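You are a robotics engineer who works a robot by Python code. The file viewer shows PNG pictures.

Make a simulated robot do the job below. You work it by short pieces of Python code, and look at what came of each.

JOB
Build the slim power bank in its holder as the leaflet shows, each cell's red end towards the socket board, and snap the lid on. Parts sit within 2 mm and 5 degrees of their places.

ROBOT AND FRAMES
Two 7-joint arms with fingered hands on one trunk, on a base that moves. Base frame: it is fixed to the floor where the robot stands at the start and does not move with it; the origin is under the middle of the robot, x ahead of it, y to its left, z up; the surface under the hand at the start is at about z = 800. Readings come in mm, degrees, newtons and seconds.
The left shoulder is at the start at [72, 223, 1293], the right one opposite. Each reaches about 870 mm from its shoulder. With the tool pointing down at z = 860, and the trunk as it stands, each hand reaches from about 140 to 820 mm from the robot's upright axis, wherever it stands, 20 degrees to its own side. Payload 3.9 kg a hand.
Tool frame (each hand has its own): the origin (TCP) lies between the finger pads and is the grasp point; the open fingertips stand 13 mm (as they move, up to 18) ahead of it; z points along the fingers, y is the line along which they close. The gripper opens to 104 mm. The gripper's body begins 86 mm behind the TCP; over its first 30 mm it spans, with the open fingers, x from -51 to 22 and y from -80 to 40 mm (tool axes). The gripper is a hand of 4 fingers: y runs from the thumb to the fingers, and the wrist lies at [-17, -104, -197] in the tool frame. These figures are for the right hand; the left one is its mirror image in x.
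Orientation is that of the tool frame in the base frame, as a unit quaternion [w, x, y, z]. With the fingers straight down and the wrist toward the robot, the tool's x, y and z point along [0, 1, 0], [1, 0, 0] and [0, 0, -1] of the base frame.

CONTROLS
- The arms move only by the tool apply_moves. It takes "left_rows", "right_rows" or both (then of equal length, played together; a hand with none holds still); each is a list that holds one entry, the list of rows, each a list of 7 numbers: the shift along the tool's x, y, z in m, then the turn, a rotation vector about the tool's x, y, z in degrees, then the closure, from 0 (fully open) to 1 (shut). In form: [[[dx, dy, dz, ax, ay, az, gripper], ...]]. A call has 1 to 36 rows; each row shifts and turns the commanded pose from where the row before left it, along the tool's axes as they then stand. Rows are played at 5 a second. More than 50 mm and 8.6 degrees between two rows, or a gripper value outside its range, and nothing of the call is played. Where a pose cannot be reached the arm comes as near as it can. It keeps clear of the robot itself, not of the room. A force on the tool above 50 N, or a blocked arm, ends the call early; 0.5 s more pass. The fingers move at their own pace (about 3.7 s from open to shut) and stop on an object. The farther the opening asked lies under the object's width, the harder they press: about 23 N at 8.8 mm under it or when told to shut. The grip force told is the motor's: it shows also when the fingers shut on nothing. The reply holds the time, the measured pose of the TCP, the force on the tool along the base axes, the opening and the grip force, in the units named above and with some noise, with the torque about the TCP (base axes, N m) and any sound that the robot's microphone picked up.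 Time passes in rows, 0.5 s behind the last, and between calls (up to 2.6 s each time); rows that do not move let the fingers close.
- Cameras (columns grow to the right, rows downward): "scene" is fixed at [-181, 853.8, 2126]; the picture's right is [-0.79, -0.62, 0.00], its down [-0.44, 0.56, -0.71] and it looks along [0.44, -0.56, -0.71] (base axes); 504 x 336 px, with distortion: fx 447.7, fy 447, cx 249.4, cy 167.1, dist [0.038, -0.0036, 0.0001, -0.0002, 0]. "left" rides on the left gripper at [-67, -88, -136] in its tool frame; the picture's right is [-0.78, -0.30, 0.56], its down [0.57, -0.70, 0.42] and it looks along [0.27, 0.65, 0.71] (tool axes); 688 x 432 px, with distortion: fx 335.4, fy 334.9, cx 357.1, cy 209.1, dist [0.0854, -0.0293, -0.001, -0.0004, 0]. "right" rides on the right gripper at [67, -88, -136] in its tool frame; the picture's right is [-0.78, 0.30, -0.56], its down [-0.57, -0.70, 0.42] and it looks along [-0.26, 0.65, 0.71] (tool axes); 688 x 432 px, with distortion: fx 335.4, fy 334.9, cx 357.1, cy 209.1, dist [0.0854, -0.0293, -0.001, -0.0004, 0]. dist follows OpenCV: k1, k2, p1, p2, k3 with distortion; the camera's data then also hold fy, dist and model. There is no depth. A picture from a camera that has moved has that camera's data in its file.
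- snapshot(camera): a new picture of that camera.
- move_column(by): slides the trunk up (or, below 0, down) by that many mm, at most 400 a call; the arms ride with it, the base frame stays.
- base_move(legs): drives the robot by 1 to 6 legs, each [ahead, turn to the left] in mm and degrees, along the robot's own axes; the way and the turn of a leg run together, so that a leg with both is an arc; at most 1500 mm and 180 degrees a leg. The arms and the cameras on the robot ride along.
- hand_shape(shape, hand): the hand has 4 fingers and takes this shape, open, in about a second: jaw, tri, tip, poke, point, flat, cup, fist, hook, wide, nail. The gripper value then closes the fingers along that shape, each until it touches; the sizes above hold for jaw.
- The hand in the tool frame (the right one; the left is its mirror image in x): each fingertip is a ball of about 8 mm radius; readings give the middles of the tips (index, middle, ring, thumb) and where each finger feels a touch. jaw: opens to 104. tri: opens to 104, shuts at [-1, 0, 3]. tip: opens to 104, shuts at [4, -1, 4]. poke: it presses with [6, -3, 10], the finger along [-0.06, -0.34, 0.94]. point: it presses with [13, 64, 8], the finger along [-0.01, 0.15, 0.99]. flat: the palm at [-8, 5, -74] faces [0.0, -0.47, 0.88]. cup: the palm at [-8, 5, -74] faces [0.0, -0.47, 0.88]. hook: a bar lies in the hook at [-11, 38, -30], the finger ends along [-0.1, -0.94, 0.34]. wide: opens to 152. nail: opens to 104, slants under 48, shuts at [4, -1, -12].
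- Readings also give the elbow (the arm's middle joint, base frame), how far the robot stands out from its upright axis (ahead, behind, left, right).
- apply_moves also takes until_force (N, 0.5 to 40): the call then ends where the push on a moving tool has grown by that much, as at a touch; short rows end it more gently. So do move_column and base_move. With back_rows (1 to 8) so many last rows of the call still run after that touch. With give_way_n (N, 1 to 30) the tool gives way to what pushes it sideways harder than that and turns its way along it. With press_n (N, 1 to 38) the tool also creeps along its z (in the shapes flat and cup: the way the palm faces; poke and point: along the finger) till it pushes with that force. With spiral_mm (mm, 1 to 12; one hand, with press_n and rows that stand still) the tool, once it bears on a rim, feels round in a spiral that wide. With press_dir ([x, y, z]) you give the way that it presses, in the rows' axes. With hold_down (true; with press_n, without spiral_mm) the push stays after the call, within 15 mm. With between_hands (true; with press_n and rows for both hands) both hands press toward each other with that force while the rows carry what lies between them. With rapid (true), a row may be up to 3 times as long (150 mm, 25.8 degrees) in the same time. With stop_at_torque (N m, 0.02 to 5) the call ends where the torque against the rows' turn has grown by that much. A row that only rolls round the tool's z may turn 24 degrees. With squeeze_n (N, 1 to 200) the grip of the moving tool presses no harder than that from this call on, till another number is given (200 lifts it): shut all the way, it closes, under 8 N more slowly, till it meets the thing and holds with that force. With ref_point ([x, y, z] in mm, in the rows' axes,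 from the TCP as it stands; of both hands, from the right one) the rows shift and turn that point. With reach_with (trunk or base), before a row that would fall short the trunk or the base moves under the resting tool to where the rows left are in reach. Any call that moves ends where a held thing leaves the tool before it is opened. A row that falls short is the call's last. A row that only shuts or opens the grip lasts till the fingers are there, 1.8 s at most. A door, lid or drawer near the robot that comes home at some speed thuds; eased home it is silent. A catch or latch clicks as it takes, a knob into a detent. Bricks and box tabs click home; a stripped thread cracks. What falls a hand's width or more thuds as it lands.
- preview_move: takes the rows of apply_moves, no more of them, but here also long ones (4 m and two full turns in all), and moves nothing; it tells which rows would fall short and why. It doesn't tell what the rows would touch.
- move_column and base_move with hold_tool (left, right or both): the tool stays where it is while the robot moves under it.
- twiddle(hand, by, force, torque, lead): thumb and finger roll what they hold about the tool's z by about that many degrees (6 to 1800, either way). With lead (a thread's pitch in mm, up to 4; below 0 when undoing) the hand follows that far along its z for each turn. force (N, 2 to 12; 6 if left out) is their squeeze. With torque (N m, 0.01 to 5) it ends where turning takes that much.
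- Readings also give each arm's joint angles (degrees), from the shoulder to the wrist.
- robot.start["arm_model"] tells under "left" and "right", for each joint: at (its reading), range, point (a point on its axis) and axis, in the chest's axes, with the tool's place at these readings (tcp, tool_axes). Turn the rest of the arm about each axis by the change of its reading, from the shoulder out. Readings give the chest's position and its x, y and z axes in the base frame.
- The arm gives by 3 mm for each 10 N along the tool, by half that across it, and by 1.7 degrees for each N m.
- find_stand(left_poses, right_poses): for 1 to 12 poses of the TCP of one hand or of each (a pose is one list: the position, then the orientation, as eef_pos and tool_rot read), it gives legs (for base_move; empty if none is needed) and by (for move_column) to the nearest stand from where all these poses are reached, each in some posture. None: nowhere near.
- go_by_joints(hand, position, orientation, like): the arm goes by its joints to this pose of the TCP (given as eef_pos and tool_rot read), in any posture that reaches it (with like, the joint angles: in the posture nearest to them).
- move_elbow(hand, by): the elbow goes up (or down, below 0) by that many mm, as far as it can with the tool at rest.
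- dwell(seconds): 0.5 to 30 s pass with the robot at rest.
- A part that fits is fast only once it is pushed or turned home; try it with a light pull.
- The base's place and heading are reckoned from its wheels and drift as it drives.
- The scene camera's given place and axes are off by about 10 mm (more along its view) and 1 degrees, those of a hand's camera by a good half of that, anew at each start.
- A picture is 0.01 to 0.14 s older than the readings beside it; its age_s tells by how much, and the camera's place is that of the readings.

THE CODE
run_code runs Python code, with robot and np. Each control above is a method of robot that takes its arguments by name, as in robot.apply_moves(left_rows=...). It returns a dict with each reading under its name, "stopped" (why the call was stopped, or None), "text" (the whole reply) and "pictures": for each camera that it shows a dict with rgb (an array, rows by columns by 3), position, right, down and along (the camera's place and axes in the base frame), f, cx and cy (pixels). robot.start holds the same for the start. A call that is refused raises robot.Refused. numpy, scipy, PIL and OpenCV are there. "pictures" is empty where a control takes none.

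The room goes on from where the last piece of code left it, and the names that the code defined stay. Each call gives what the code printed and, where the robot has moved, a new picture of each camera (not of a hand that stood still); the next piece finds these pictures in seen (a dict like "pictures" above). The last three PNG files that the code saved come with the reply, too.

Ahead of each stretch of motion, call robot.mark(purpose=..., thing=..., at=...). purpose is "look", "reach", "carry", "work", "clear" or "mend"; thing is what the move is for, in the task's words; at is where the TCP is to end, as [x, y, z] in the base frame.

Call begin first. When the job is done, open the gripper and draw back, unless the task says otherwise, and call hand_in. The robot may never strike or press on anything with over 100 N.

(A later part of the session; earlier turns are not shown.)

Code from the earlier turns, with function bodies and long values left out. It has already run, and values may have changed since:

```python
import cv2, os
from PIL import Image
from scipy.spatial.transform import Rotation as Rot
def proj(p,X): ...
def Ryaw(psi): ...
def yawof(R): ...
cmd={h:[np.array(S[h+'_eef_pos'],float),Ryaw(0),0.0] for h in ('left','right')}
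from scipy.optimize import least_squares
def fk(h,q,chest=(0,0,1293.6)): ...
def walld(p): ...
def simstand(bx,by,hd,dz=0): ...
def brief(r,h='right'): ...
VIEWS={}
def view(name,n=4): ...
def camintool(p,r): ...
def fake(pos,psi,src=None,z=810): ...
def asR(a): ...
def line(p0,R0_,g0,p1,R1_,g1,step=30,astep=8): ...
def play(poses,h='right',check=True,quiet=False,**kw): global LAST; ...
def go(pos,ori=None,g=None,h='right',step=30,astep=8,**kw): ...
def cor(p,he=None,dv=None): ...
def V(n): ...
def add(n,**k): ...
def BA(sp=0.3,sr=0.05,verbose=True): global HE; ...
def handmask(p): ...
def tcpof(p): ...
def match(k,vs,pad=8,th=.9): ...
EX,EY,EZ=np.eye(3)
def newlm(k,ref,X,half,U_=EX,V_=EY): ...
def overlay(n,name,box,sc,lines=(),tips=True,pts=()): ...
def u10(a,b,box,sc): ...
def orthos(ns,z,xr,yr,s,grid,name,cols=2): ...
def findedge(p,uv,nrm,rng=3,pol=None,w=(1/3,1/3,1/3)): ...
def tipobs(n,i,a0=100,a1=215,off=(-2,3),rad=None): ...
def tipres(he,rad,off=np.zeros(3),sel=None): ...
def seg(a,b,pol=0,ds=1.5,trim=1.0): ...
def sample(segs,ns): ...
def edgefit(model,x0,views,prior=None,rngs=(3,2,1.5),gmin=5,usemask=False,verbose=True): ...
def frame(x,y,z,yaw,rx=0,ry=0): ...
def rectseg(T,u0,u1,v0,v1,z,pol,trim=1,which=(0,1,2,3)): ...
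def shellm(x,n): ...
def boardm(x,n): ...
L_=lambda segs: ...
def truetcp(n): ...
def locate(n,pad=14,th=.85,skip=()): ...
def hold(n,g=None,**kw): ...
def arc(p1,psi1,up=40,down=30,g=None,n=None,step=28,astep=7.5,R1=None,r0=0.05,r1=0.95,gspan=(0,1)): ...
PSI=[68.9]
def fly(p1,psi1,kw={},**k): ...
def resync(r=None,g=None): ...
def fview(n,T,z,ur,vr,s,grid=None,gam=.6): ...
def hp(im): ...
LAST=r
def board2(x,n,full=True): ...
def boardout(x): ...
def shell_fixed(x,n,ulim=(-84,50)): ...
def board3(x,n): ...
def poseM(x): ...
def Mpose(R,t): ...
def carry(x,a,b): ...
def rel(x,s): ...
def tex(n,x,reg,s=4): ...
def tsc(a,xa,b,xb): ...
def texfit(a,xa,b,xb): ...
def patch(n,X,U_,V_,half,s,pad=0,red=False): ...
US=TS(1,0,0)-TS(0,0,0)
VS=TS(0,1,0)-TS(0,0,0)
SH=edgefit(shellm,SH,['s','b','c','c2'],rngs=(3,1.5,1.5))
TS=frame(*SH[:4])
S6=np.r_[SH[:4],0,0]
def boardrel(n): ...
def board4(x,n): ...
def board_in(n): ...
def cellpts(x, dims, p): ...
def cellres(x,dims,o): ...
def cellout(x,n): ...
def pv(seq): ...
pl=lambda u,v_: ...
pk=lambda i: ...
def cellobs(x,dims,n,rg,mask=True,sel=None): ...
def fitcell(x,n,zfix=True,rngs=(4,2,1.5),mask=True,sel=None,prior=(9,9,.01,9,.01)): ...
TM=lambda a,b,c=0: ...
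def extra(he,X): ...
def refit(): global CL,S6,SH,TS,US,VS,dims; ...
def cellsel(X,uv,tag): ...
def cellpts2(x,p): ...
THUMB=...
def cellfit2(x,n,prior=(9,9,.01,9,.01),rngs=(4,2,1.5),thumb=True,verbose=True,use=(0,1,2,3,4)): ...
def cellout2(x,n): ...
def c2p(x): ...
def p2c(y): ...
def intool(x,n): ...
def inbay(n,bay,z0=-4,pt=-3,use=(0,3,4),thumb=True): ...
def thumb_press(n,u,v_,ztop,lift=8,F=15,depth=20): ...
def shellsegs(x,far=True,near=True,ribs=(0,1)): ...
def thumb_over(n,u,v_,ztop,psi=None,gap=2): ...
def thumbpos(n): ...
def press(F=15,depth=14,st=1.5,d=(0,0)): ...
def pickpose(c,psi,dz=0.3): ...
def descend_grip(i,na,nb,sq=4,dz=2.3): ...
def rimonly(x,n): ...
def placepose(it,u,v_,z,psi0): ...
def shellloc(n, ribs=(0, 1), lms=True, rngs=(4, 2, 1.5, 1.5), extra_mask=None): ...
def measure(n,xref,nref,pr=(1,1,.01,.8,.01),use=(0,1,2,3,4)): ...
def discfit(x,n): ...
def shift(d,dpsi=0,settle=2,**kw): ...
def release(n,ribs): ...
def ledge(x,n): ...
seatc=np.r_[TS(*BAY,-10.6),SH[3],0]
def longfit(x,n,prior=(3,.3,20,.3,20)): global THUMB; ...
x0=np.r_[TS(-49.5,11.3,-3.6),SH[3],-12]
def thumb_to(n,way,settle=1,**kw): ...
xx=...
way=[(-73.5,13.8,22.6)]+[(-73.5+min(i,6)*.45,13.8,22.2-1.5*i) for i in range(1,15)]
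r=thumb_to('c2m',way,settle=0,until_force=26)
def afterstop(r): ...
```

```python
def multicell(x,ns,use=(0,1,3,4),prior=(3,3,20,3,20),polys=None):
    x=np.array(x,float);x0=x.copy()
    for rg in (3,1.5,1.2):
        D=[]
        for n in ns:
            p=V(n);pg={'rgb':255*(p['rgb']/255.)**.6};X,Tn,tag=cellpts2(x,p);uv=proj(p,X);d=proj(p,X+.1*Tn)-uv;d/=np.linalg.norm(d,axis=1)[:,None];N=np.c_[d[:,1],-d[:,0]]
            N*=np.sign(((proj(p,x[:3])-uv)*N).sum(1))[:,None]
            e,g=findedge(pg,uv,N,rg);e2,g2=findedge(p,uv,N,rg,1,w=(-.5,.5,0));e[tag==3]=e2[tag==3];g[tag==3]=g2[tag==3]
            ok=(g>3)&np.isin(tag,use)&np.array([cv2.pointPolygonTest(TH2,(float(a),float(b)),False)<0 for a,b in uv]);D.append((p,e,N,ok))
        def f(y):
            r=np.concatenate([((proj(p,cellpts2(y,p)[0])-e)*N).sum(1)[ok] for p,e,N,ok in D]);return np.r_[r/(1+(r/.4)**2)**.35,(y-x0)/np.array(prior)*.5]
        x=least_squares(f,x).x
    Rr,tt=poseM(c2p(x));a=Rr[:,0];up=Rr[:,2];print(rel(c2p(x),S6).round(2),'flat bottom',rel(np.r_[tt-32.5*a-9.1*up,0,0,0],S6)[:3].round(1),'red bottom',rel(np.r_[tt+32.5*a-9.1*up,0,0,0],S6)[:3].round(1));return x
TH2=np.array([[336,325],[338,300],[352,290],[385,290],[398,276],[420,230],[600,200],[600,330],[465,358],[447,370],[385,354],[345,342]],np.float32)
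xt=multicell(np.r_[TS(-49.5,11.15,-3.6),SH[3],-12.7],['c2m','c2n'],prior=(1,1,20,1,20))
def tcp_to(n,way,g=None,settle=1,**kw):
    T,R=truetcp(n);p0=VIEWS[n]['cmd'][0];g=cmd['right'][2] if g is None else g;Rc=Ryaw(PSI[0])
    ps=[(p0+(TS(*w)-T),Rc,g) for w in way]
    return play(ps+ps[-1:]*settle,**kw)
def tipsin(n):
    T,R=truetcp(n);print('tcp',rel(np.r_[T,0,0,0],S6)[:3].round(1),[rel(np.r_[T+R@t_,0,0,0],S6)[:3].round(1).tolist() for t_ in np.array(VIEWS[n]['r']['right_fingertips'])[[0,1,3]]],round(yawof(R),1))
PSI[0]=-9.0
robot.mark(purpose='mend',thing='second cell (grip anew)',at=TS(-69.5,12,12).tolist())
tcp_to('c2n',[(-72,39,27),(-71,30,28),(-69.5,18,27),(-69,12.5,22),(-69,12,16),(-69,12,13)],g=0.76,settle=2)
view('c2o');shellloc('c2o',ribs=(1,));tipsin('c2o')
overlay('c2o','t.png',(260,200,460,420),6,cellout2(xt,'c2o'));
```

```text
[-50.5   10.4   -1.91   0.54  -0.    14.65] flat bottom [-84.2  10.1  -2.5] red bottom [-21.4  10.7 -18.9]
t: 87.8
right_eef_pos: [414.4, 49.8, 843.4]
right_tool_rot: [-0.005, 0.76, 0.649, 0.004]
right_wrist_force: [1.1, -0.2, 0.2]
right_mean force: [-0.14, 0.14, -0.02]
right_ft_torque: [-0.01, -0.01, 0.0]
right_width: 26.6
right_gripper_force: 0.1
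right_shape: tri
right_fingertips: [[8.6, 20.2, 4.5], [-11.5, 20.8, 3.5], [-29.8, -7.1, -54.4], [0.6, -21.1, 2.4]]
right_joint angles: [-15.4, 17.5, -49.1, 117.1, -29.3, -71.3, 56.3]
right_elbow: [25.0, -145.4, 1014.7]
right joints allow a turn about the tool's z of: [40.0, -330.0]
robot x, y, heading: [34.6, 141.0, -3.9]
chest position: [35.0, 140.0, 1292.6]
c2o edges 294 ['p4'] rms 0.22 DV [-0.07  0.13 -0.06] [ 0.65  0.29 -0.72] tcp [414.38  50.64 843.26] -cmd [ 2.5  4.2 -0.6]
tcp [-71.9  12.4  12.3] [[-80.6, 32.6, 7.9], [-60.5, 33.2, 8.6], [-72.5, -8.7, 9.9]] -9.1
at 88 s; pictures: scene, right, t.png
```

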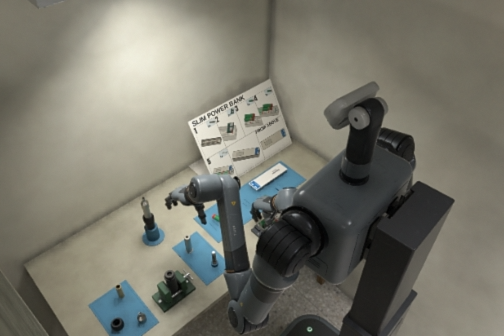

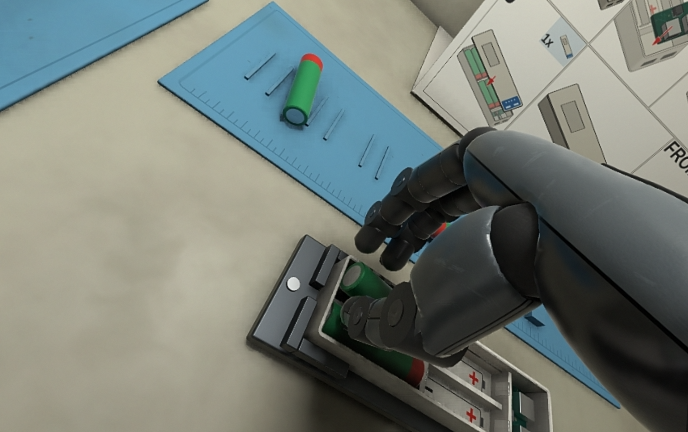

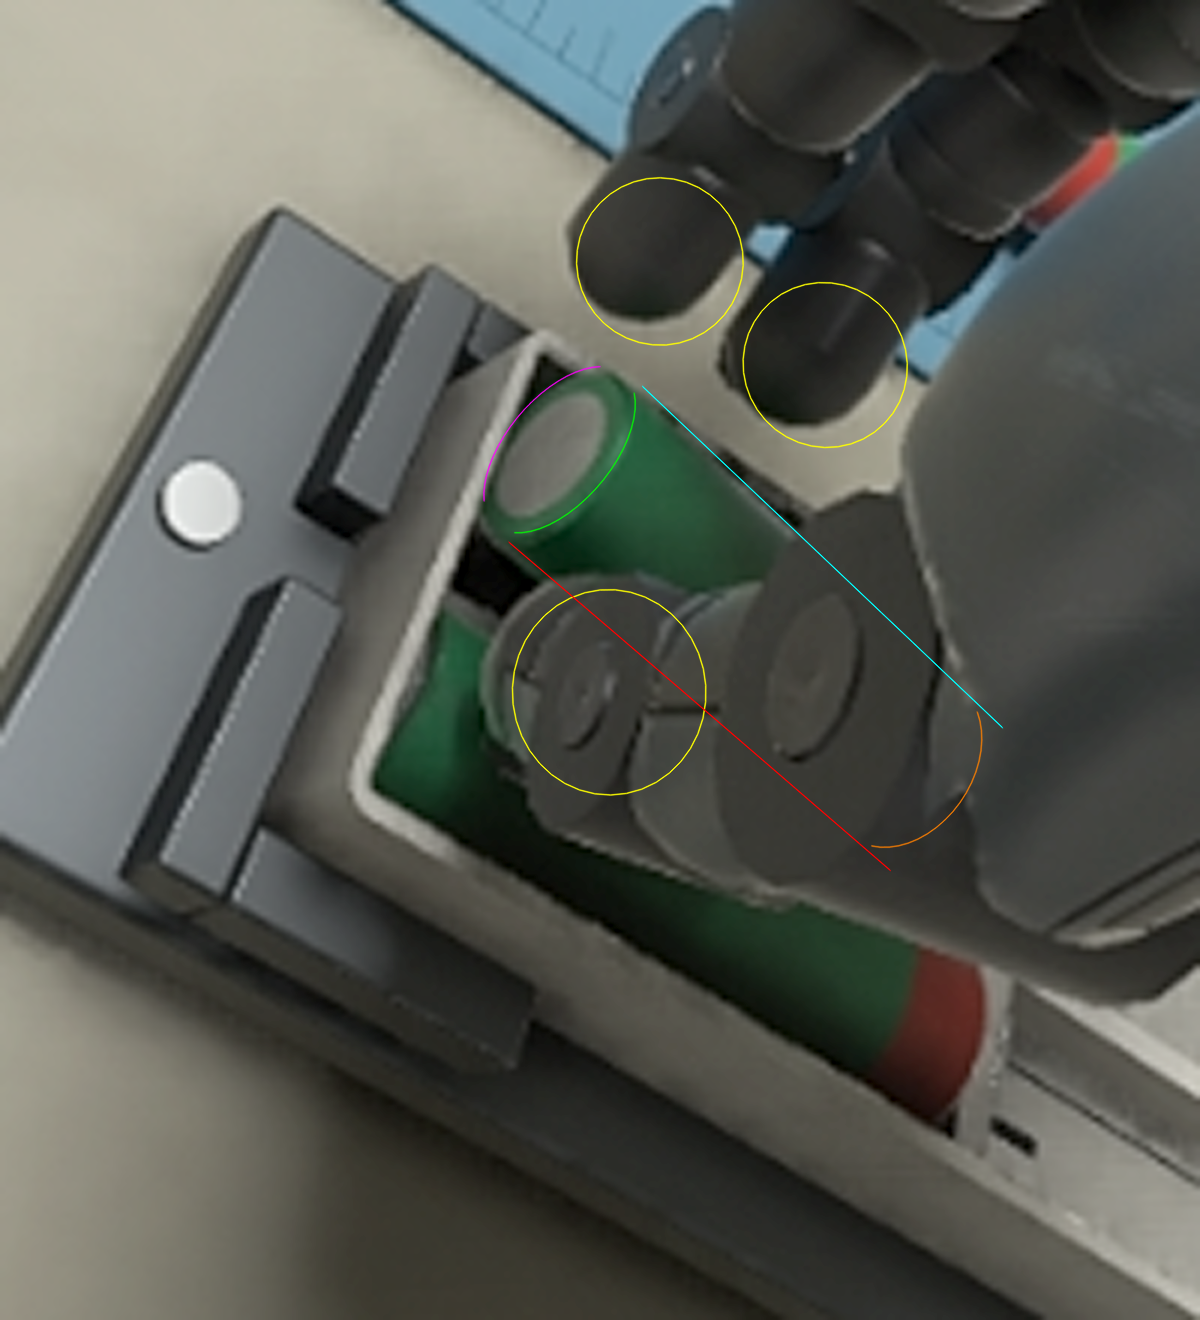

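```python
tcp_to('c2o',[(-69.3,12.3,11.7)],g=0.79,settle=2,quiet=True)
hold(1,1.0,squeeze_n=4)
view('c2p');shellloc('c2p',ribs=(1,));tipsin('c2p')
xg=cellfit2(np.r_[TS(-49.8,11.15,-3.4),SH[3],-12.8],'c2p',prior=(1,1,.1,.5,.3),use=(0,1,2,4),rngs=(2.5,1.5));print(rel(c2p(xg),S6).round(2),intool(xg,'c2p'))
overlay('c2p','t.png',(260,200,460,420),6,cellout2(xg,'c2p'),tips=False);
```

```text
t: 90.2
right_eef_pos: [413.6, 48.1, 843.7]
right_tool_rot: [-0.004, 0.76, 0.649, 0.005]
right_wrist_force: [1.7, 0.6, 3.0]
right_mean force: [0.32, 0.44, 2.67]
right_ft_torque: [-0.01, -0.05, 0.0]
right_width: 11.9
right_gripper_force: 4.3
right_shape: tri
right_fingertips: [[8.3, 15.4, 3.7], [-10.4, 15.3, 3.7], [-30.1, -6.4, -58.9], [-0.5, -14.2, 2.7]]
right_touch: [[9.1, 9.8, 5.9], [-10.5, 12.3, 12.0], -, [0.2, -7.3, 6.2]]
right_joint angles: [-15.7, 17.9, -48.9, 117.4, -29.3, -71.0, 56.3]
right_elbow: [19.6, -146.2, 1014.9]
right joints allow a turn about the tool's z of: [40.0, -330.0]
robot x, y, heading: [34.6, 141.0, -3.9]
chest position: [34.8, 140.1, 1292.6]
c2p edges 287 ['p4'] rms 0.22 DV [-0.08  0.1  -0.04] [ 0.46  0.56 -0.63] tcp [413.36  48.33 843.15] -cmd [ 2.   4.4 -0.1]
tcp [-69.5  11.7  12.2] [[-77.8, 27.1, 8.6], [-59.1, 27.1, 8.4], [-69.0, -2.4, 9.5]] -9.1
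cell [410.4   28.41 827.57 -98.94 -13.07] [(2, 0.63), (18, 0.42), (19, -0.14), (0, None), (13, 0.13)]
[-49.33  12.02  -3.38   0.25  -0.    13.07] [-20.377   0.22   15.263  -0.977   0.003   0.211]
at 90 s; pictures: scene, right, t.png
```

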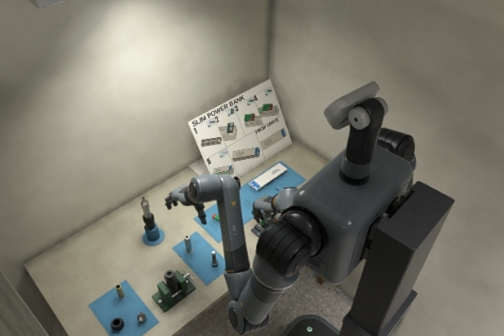

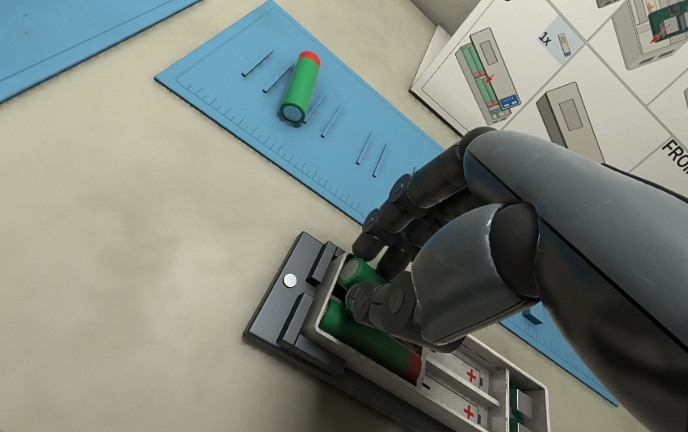

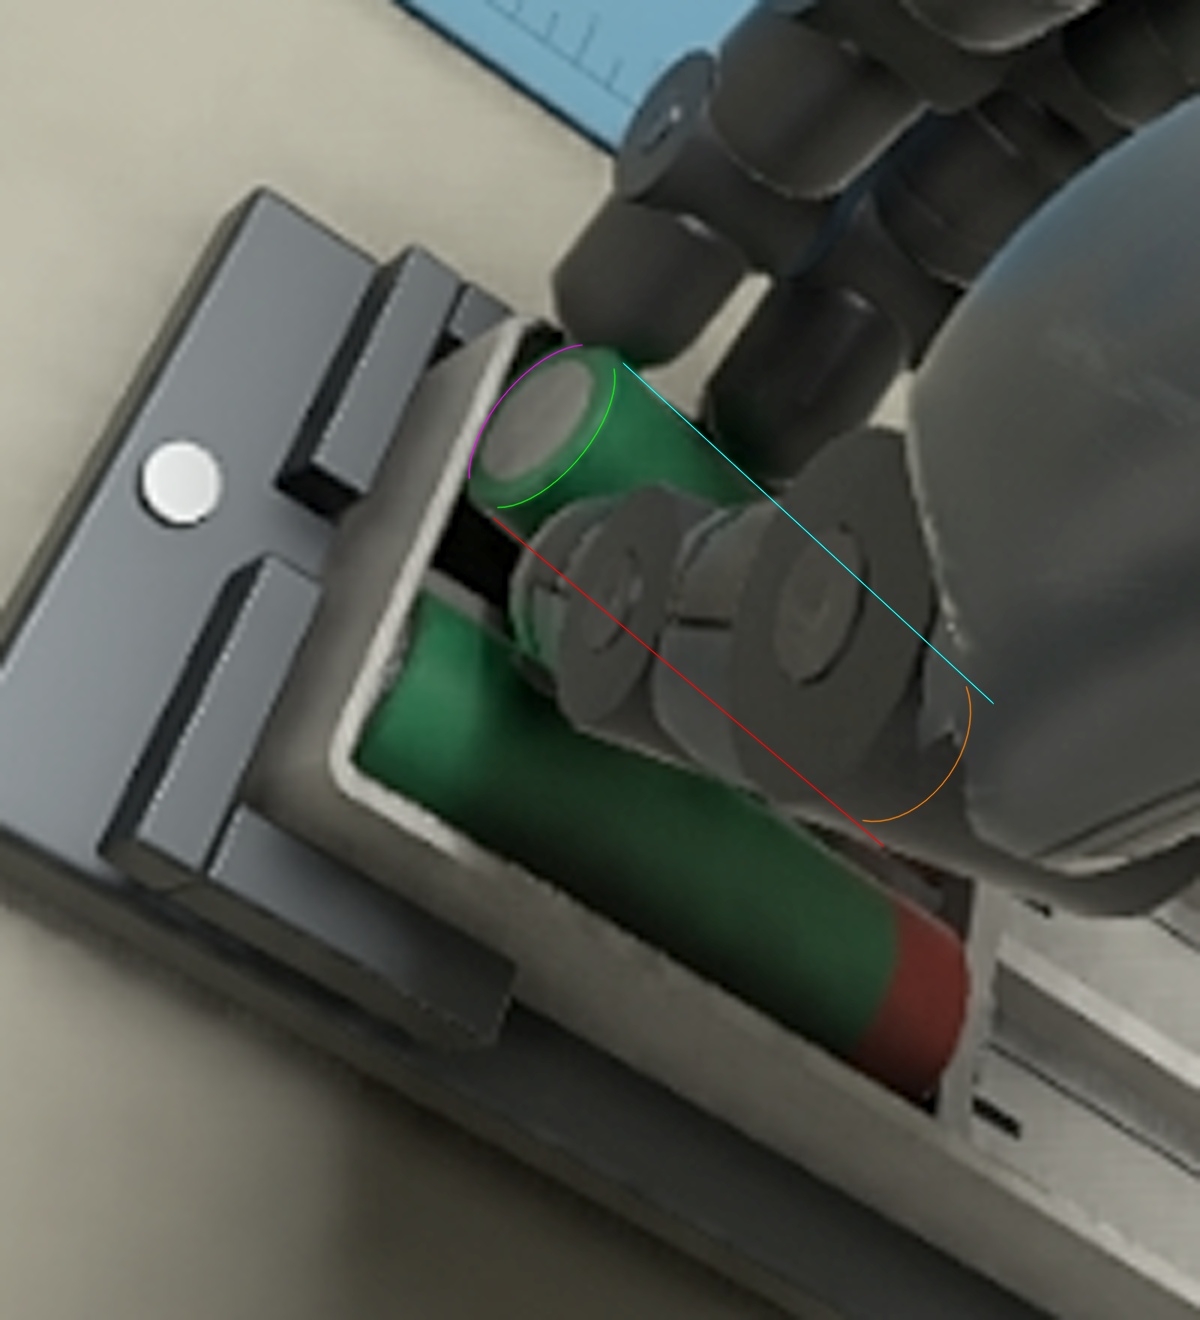

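```python
def rot_about(n,pivot,rv,dw=(0,0,0),rows=3,settle=1,**kw):
    T,R=truetcp(n);p0,R0_=VIEWS[n]['cmd'];g=cmd['right'][2];ps=[]
    for f in np.arange(1,rows+1)/rows:
        Q=Rot.from_rotvec(np.radians(rv)*f).as_matrix();ps.append((p0+(pivot+Q@(T-pivot)-T)+np.array(dw)*min(1,2*f),Q@R0_,g))
    r=play(ps+ps[-1:]*settle,**kw)
    if r['stopped']: resync()
    return r
rot_about('c2p',TS(-83,11.2,-5.8),-VS*7,dw=EZ*1.0,rows=4)
view('c2q');shellloc('c2q',ribs=(1,));tipsin('c2q')
x0_=p2c(carry(c2p(xg),'c2p','c2q'));print(rel(c2p(x0_),S6).round(2))
Image.fromarray(np.hstack([overlay(n,None,(325,230,405,320),10,cellout2(x_,n),tips=False) for n,x_ in (('c2p',xg),('c2q',x0_))])).save('t.png')
```

```text
t: 91.5
right_eef_pos: [412.8, 47.4, 845.6]
right_tool_rot: [0.034, 0.759, 0.649, -0.042]
right_wrist_force: [1.1, 0.4, 0.4]
right_ft_torque: [0.0, -0.01, -0.02]
right_width: 11.1
right_gripper_force: 3.3
right_shape: tri
right_fingertips: [[8.2, 14.1, 4.1], [-11.0, 10.7, 2.8], [-29.8, -6.5, -60.7], [0.5, -13.3, 3.0]]
right_touch: [[9.2, 7.1, 6.2], [-6.9, 8.3, 12.0], -, [2.3, -7.8, 7.3]]
right_joint angles: [-13.0, 15.3, -51.2, 114.6, -33.4, -77.6, 54.4]
right_elbow: [34.8, -136.9, 1009.6]
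right joints allow a turn about the tool's z of: [40.0, -290.0]
robot x, y, heading: [34.5, 141.0, -3.9]
chest position: [34.9, 139.9, 1292.6]
c2q edges 274 ['p4'] rms 0.21 DV [-0.02  0.01 -0.  ] [-0.06  0.48 -0.1 ] tcp [413.49  48.39 844.88] -cmd [ 1.7  2.2 -0.9]
tcp [-69.5  11.9  13.9] [[-77.3, 25.9, 9.0], [-58.3, 22.6, 12.3], [-69.7, -1.4, 10.9]] -9.0
[-47.64  12.14   0.95   0.33  -0.     6.  ]
at 92 s; pictures: scene, right, t.png
```

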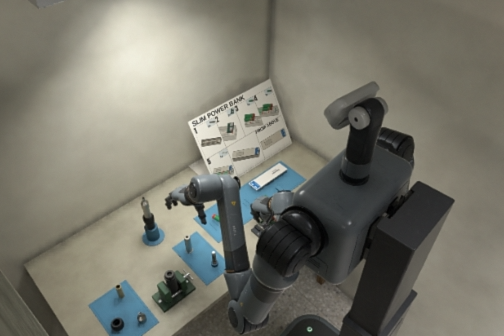

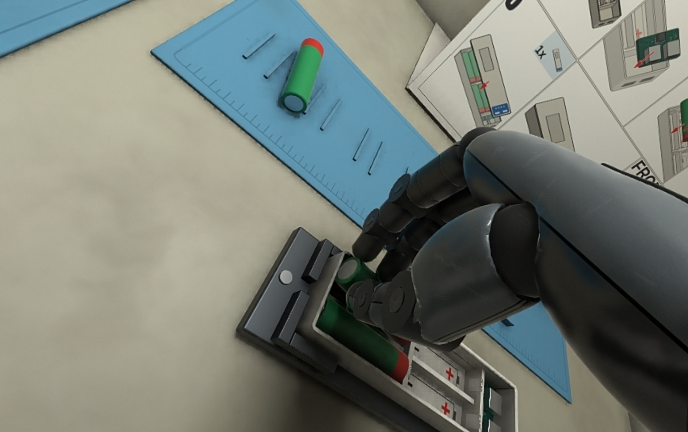

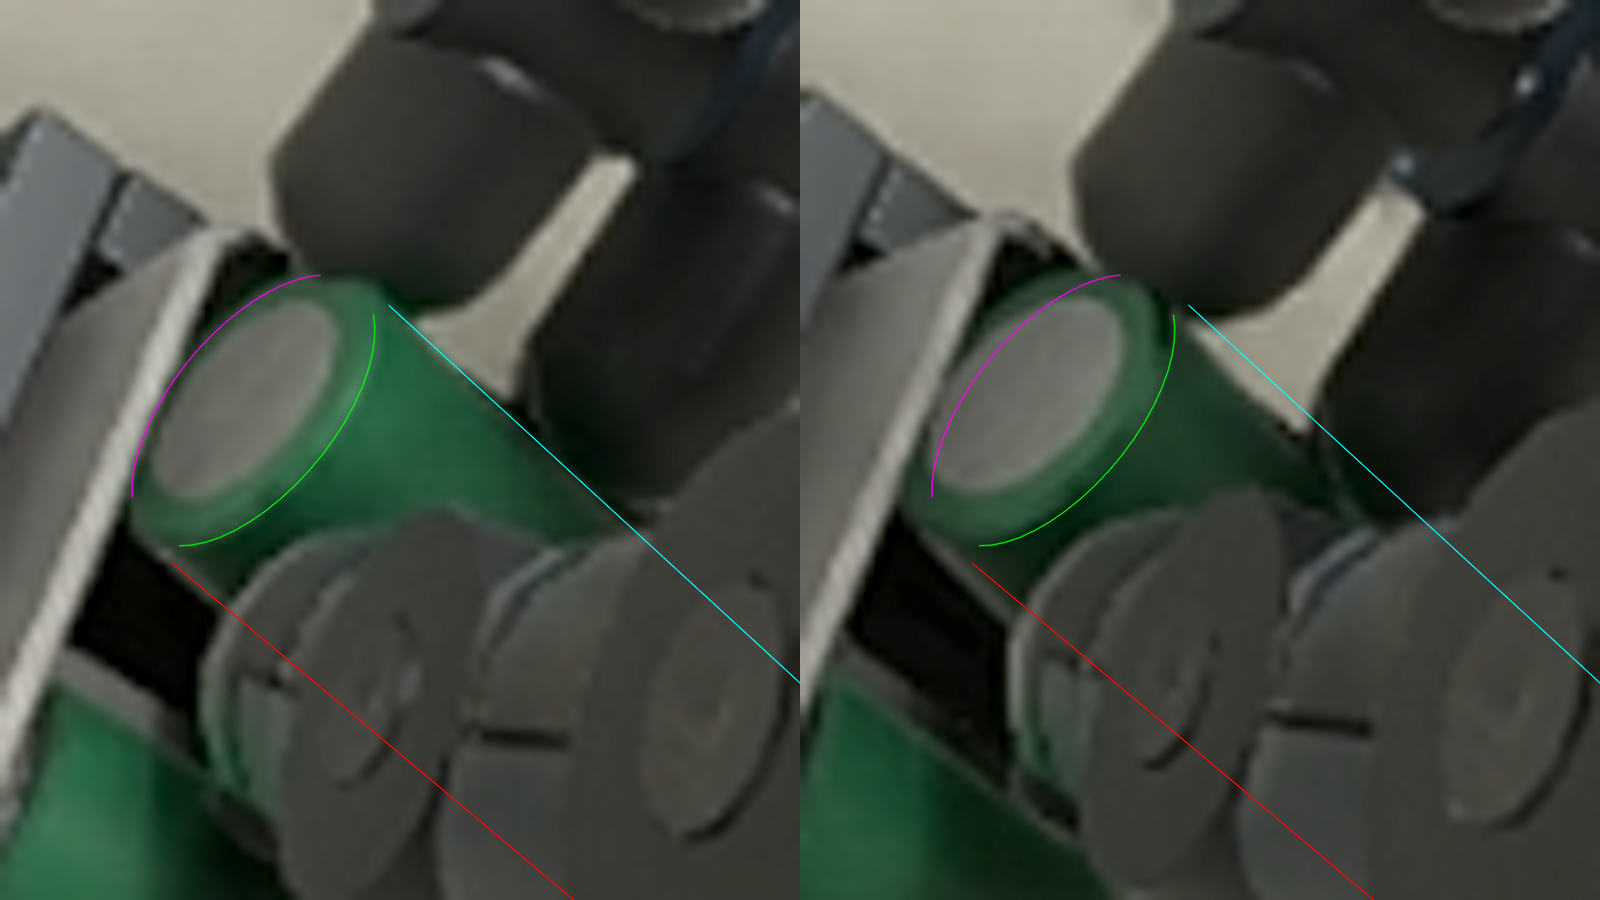

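```python
robot.mark(purpose='mend',thing='second cell (grip anew)',at=TS(-69.5,12,17).tolist())
hold(1,0.78,quiet=True)
pc,Rc=VIEWS['c2p']['cmd'];ps=line(*cmd['right'],pc,Rc,0.78,5,3.6);play(ps+ps[-1:]*2,quiet=True)
view('c2r');shellloc('c2r',ribs=(1,));tipsin('c2r');print(LAST['right_mean force'],LAST.get('right_touch'))
q=rel(np.r_[truetcp('c2r')[0],0,0,0],S6)[:3]
if abs(q[0]+69.3)>1.2: tcp_to('c2r',[(-69.3,12,11.8)],settle=1,quiet=True)
hold(1,1.0,squeeze_n=5)
view('c2s');shellloc('c2s',ribs=(1,));tipsin('c2s')
```

```text
c2r edges 296 ['p4'] rms 0.23 DV [-0.06  0.06  0.  ] [-0.11  0.24 -0.45] tcp [412.76  46.63 842.44] -cmd [ 1.4  2.7 -0.8]
tcp [-67.7  11.4  11.5] [[-75.4, 30.0, 7.7], [-57.1, 30.3, 7.6], [-67.6, -8.7, 8.7]] -8.9
[0.11, 0.17, 1.83] None
t: 95.5
right_eef_pos: [413.6, 47.7, 843.5]
right_tool_rot: [-0.006, 0.76, 0.65, 0.005]
right_wrist_force: [1.1, 0.1, 1.5]
right_mean force: [0.41, 0.25, 0.88]
right_ft_torque: [-0.05, -0.04, 0.05]
right_width: 13.4
right_gripper_force: 4.9
right_shape: tri
right_fingertips: [[7.7, 14.5, 4.0], [-11.6, 14.2, 4.1], [-29.0, -6.9, -58.2], [-0.3, -14.6, 1.8]]
right_touch: [[9.2, 8.4, 5.4], [-10.8, 12.0, 12.4], -, [-0.3, -8.2, 4.5]]
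right_joint angles: [-15.9, 17.7, -48.7, 117.5, -29.0, -70.7, 55.9]
right_elbow: [20.2, -147.2, 1014.4]
right joints allow a turn about the tool's z of: [50.0, -330.0]
robot x, y, heading: [34.6, 141.0, -3.9]
chest position: [35.1, 140.0, 1292.6]
c2s edges 285 ['p4'] rms 0.23 DV [-0.04  0.11 -0.13] [ 1.24  0.23 -0.75] tcp [413.81  47.98 842.89] -cmd [ 1.6  2.6 -0.7]
tcp [-69.2  12.3  11.9] [[-77.0, 26.7, 8.1], [-57.7, 26.5, 7.6], [-68.9, -2.3, 10.1]] -8.9
at 96 s; pictures: scene, right
```

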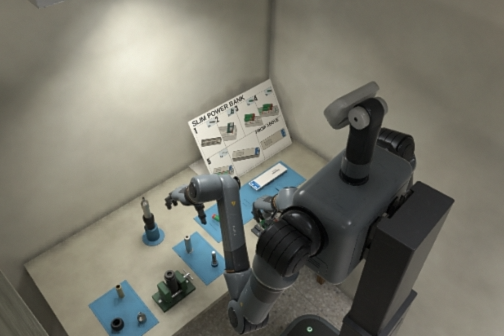

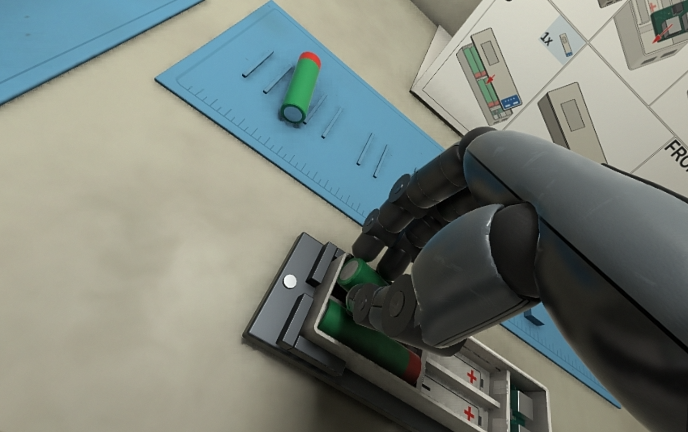

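```python
rot_about('c2s',TS(-57.7,26.5,7.6),VS*18,dw=EZ*1.2-US*.5,rows=6)
view('c2t');shellloc('c2t',ribs=(1,));tipsin('c2t')
T,R=truetcp('c2t');print([rel(np.r_[T+R@t_,0,0,0],S6)[:3].round(1) for t_ in LAST['right_touch'] if t_ is not None])
xg=cellfit2(np.r_[TS(-49.5,11.5,0),SH[3],-19],'c2t',prior=(2,.7,3,1,4),use=(0,1,2,4),rngs=(5,2.5,1.5));print(rel(c2p(xg),S6).round(2),intool(xg,'c2t'))
overlay('c2t','t.png',(260,200,460,420),6,cellout2(xg,'c2t'),tips=False);
```

```text
t: 97.3
right_eef_pos: [414.2, 45.9, 847.4]
right_tool_rot: [-0.104, 0.75, 0.642, 0.121]
right_wrist_force: [2.1, -1.1, 1.2]
right_ft_torque: [-0.04, -0.02, 0.03]
right_width: 11.5
right_gripper_force: 4.7
right_shape: tri
right_fingertips: [[8.6, 10.3, 3.7], [-11.6, 14.2, 4.1], [-30.0, -5.8, -62.7], [0.2, -9.6, 2.0]]
right_touch: [-, [-13.9, 11.0, 12.5], -, [0.4, -5.0, 8.8]]
right_joint angles: [-21.9, 23.7, -42.1, 122.8, -15.5, -54.0, 58.2]
right_elbow: [-10.6, -174.8, 1032.8]
right joints allow a turn about the tool's z of: [50.0, -290.0]
robot x, y, heading: [34.6, 141.0, -3.9]
chest position: [35.2, 139.8, 1293.2]
stopped in row 7 (right hand): the held thing left the tool; the commanded pose is now the measured one
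c2t edges 261 ['p3', 'p4'] rms 0.26 DV [-0.05  0.08  0.  ] [ 0.47 -1.49 -1.11] tcp [413.8   44.23 846.22] -cmd [-0.4 -1.7 -1.2]
tcp [-65.5  12.8  15.3] [[-74.9, 23.1, 14.5], [-55.8, 27.1, 7.7], [-66.3, 3.2, 13.4]] -9.0
[array([-56.3,  23.9,  -1. ]), array([-68.6,   7.8,   7. ])]
cell [409.63  30.42 829.51 -98.33 -17.16] [(3, 0.8), (17, 0.14), (13, -0.12), (0, None), (12, 0.1)]
[-51.18  10.93  -1.44   0.87   0.    17.16] [-18.851  -1.995  11.322  -1.      0.01   -0.023]
at 98 s; pictures: scene, right, t.png
```

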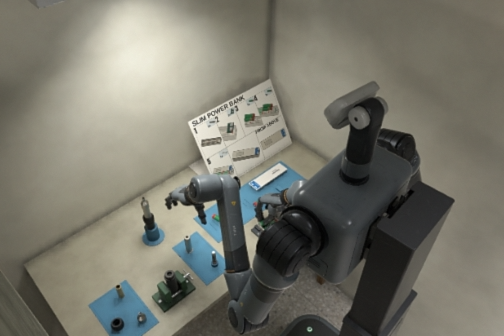

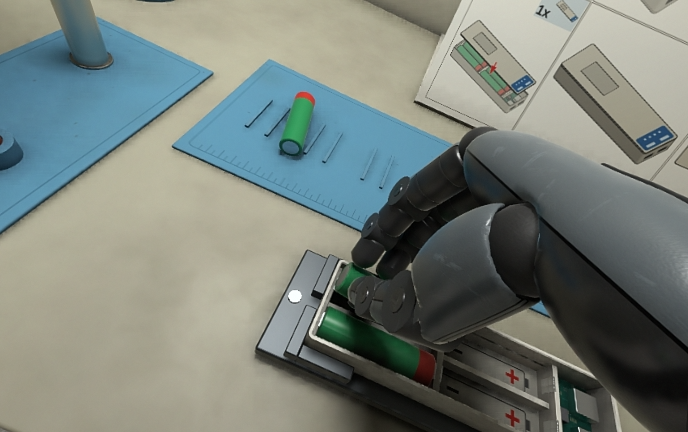

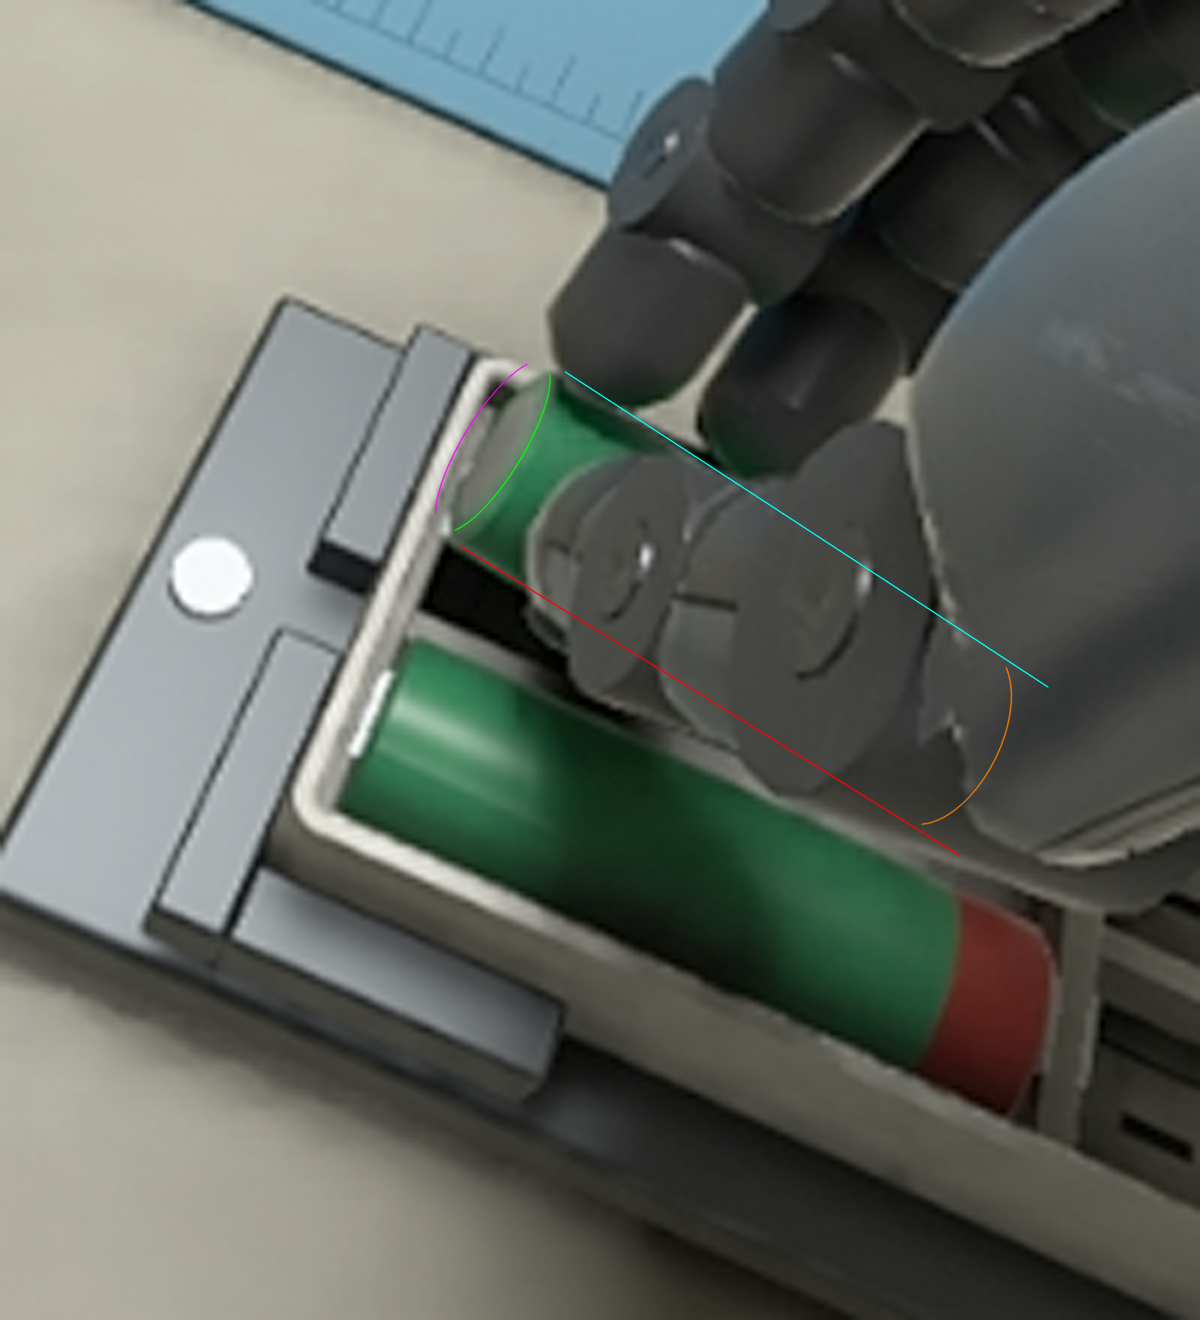

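```python
def Rtool(psi,roll=0,pitch=0): return Rot.from_rotvec(np.radians(pitch)*VS).as_matrix()@Ryaw(psi)@Rot.from_euler('x',roll,degrees=True).as_matrix()
PSI[0]=-9.0
robot.mark(purpose='mend',thing='second cell (grip anew)',at=TS(-68,11,11).tolist())
hold(1,0.78,quiet=True)
psi=SH[3]+270;Rg=Rtool(psi,4.4)
ps=arc(TS(-68,10.6,27),psi,up=40,down=12,R1=Rg,g=0.80,r0=.06,r1=1,astep=8.5);print(len(ps))
play(ps+ps[-1:]);PSI[0]=psi
view('c2u');shellloc('c2u',ribs=(1,));tipsin('c2u')
TH2=THUMB
xt=multicell(np.r_[TS(-49.8,11.15,-3.6),SH[3],-12.7],['c2u'],use=(0,3,4),prior=(2,.3,20,.3,20))
overlay('c2u','t.png',(180,170,440,400),5,cellout2(xt,'c2u')+L_(shellsegs(S6)));
```

```text
27
t: 102.1
right_eef_pos: [412.2, 47.1, 870.1]
right_tool_rot: [-0.108, 0.387, 0.915, 0.033]
right_wrist_force: [-0.2, -0.4, -0.8]
right_ft_torque: [0.0, -0.02, -0.01]
right_width: 22.3
right_gripper_force: 0.0
right_shape: tri
right_fingertips: [[8.8, 19.2, 3.5], [-10.9, 19.0, 3.7], [-30.0, -6.9, -54.1], [-0.4, -19.8, 3.0]]
right_joint angles: [6.0, 52.0, -47.9, 127.6, 41.6, -50.7, 13.8]
right_elbow: [121.7, -301.7, 1099.3]
right joints allow a turn about the tool's z of: [110.0, -210.0]
the right forearm leant on something, up to 18 N
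robot x, y, heading: [34.5, 141.0, -3.9]
chest position: [35.0, 141.2, 1292.9]
stops so far: 1
stopped in row 12 (right hand): the arm was blocked; the commanded pose is now the measured one
c2u edges 130 [] rms 0.23 DV [-0.   -0.05 -0.02] [ 0.65 -0.08  0.06] tcp [412.61  45.56 869.84] -cmd [ 0.6 -1.5 11.9]
tcp [-66.6  11.5  38.9] [[-87.6, 15.4, 37.0], [-75.9, 30.6, 32.4], [-50.8, -0.6, 36.3]] 44.2
[-49.99  12.35  -6.12  -0.02   0.    16.08] flat bottom [-83.7  12.4  -5.9] red bottom [-21.3  12.3 -23.9]
at 102 s; pictures: scene, right, t.png
```

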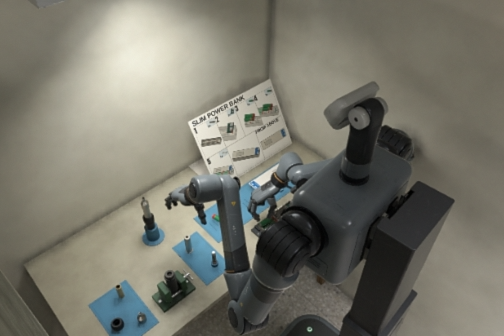

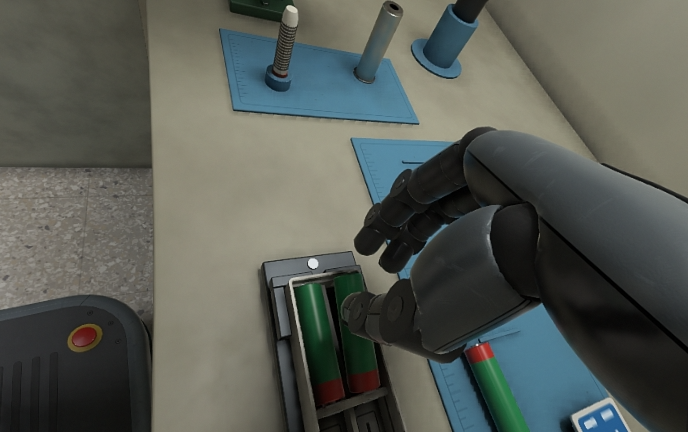

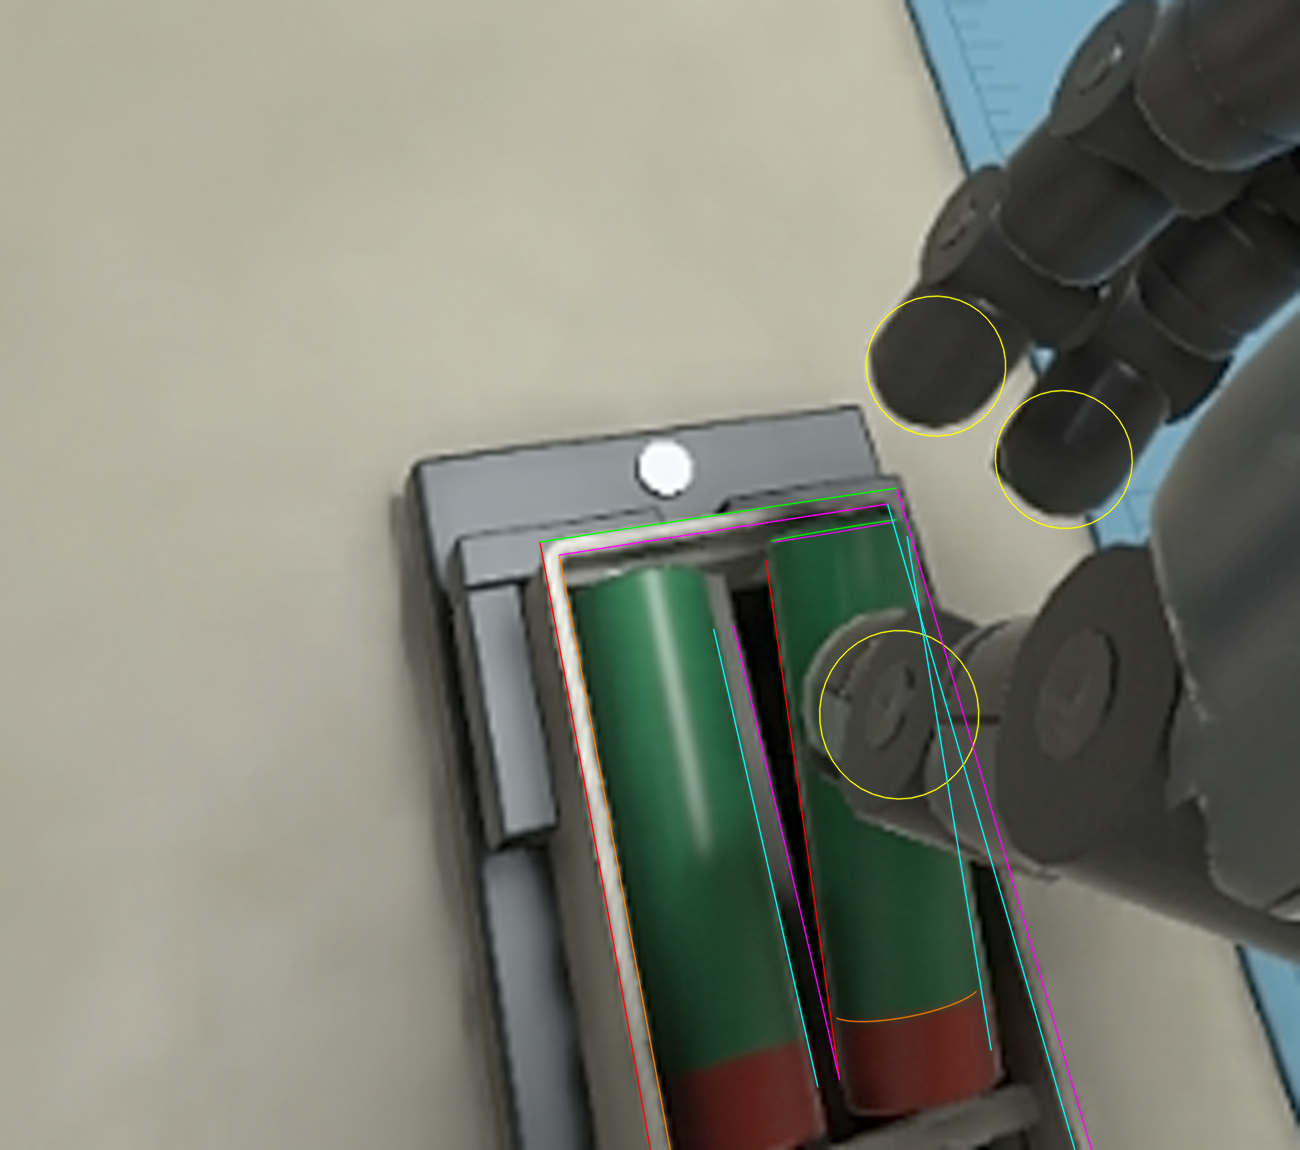

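```python
import inspect
print(LAST['text'])
PSI[0]=44
resync(g=0.79)
print(cmd['right'],PSI)
from PIL import Image
s=robot.snapshot(camera='scene')['pictures']['scene']
Image.fromarray(s['rgb']).resize((1512,1008),Image.LANCZOS).save('s.png')
s=robot.snapshot(camera='right')['pictures']['right']
Image.fromarray(s['rgb']).resize((1376,864),Image.LANCZOS).save('r.png')
s=robot.snapshot(camera='left')['pictures']['left']
Image.fromarray(s['rgb']).resize((1376,864),Image.LANCZOS).save('l.png')
```

```text
t: 102.1
left_eef_pos: [521.9, 277.8, 1040.4]
left_tool_rot: [0.0, 0.731, 0.683, 0.0]
left_wrist_force: [0.5, -0.3, -0.1]
left_ft_torque: [-0.02, 0.03, -0.01]
left_width: 103.6
left_gripper_force: 0.1
left_shape: jaw
left_fingertips: [[-12.0, 58.4, 3.3], [11.3, 60.4, 4.9], [35.1, 59.4, 0.1], [-0.9, -59.7, 0.7]]
left_joint angles: [4.8, 14.6, -21.2, 134.8, -0.5, -99.9, 26.6]
left_elbow: [178.5, 414.8, 1013.9]
right_eef_pos: [412.2, 47.1, 870.1]
right_tool_rot: [-0.108, 0.387, 0.915, 0.033]
right_wrist_force: [-0.2, -0.4, -0.8]
right_ft_torque: [0.0, -0.02, -0.01]
right_width: 22.3
right_gripper_force: 0.0
right_shape: tri
right_fingertips: [[8.8, 19.2, 3.5], [-10.9, 19.0, 3.7], [-30.0, -6.9, -54.1], [-0.4, -19.8, 3.0]]
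right_joint angles: [6.0, 52.0, -47.9, 127.6, 41.6, -50.7, 13.8]
right_elbow: [121.7, -301.7, 1099.3]
right joints allow a turn about the tool's z of: [110.0, -210.0]
the right forearm leant on something, up to 18 N
trunk travel left (down, up): [-746.0, 194.0]
robot x, y, heading: [34.5, 141.0, -3.9]
stands out: [553.0, 235.0, 352.0, 511.0]
chest position: [35.0, 141.2, 1292.9]
chest axes: [[0.9978, -0.0669, 0.0001], [0.0669, 0.9978, -0.0006], [0.0, 0.0006, 1.0]]
stops so far: 1
stopped in row 12 (right hand): the arm was blocked; the commanded pose is now the measured one
[array([412.2,  47.1, 870.1]), array([[-0.67705229,  0.71551903, -0.17214155],
       [ 0.70125942,  0.69820765,  0.14401844],
       [ 0.22323848, -0.02320787, -0.97448755]]), 0.79] [np.float64(44.29843622032604)]
at 102 s; pictures: s.png, r.png, l.png
```

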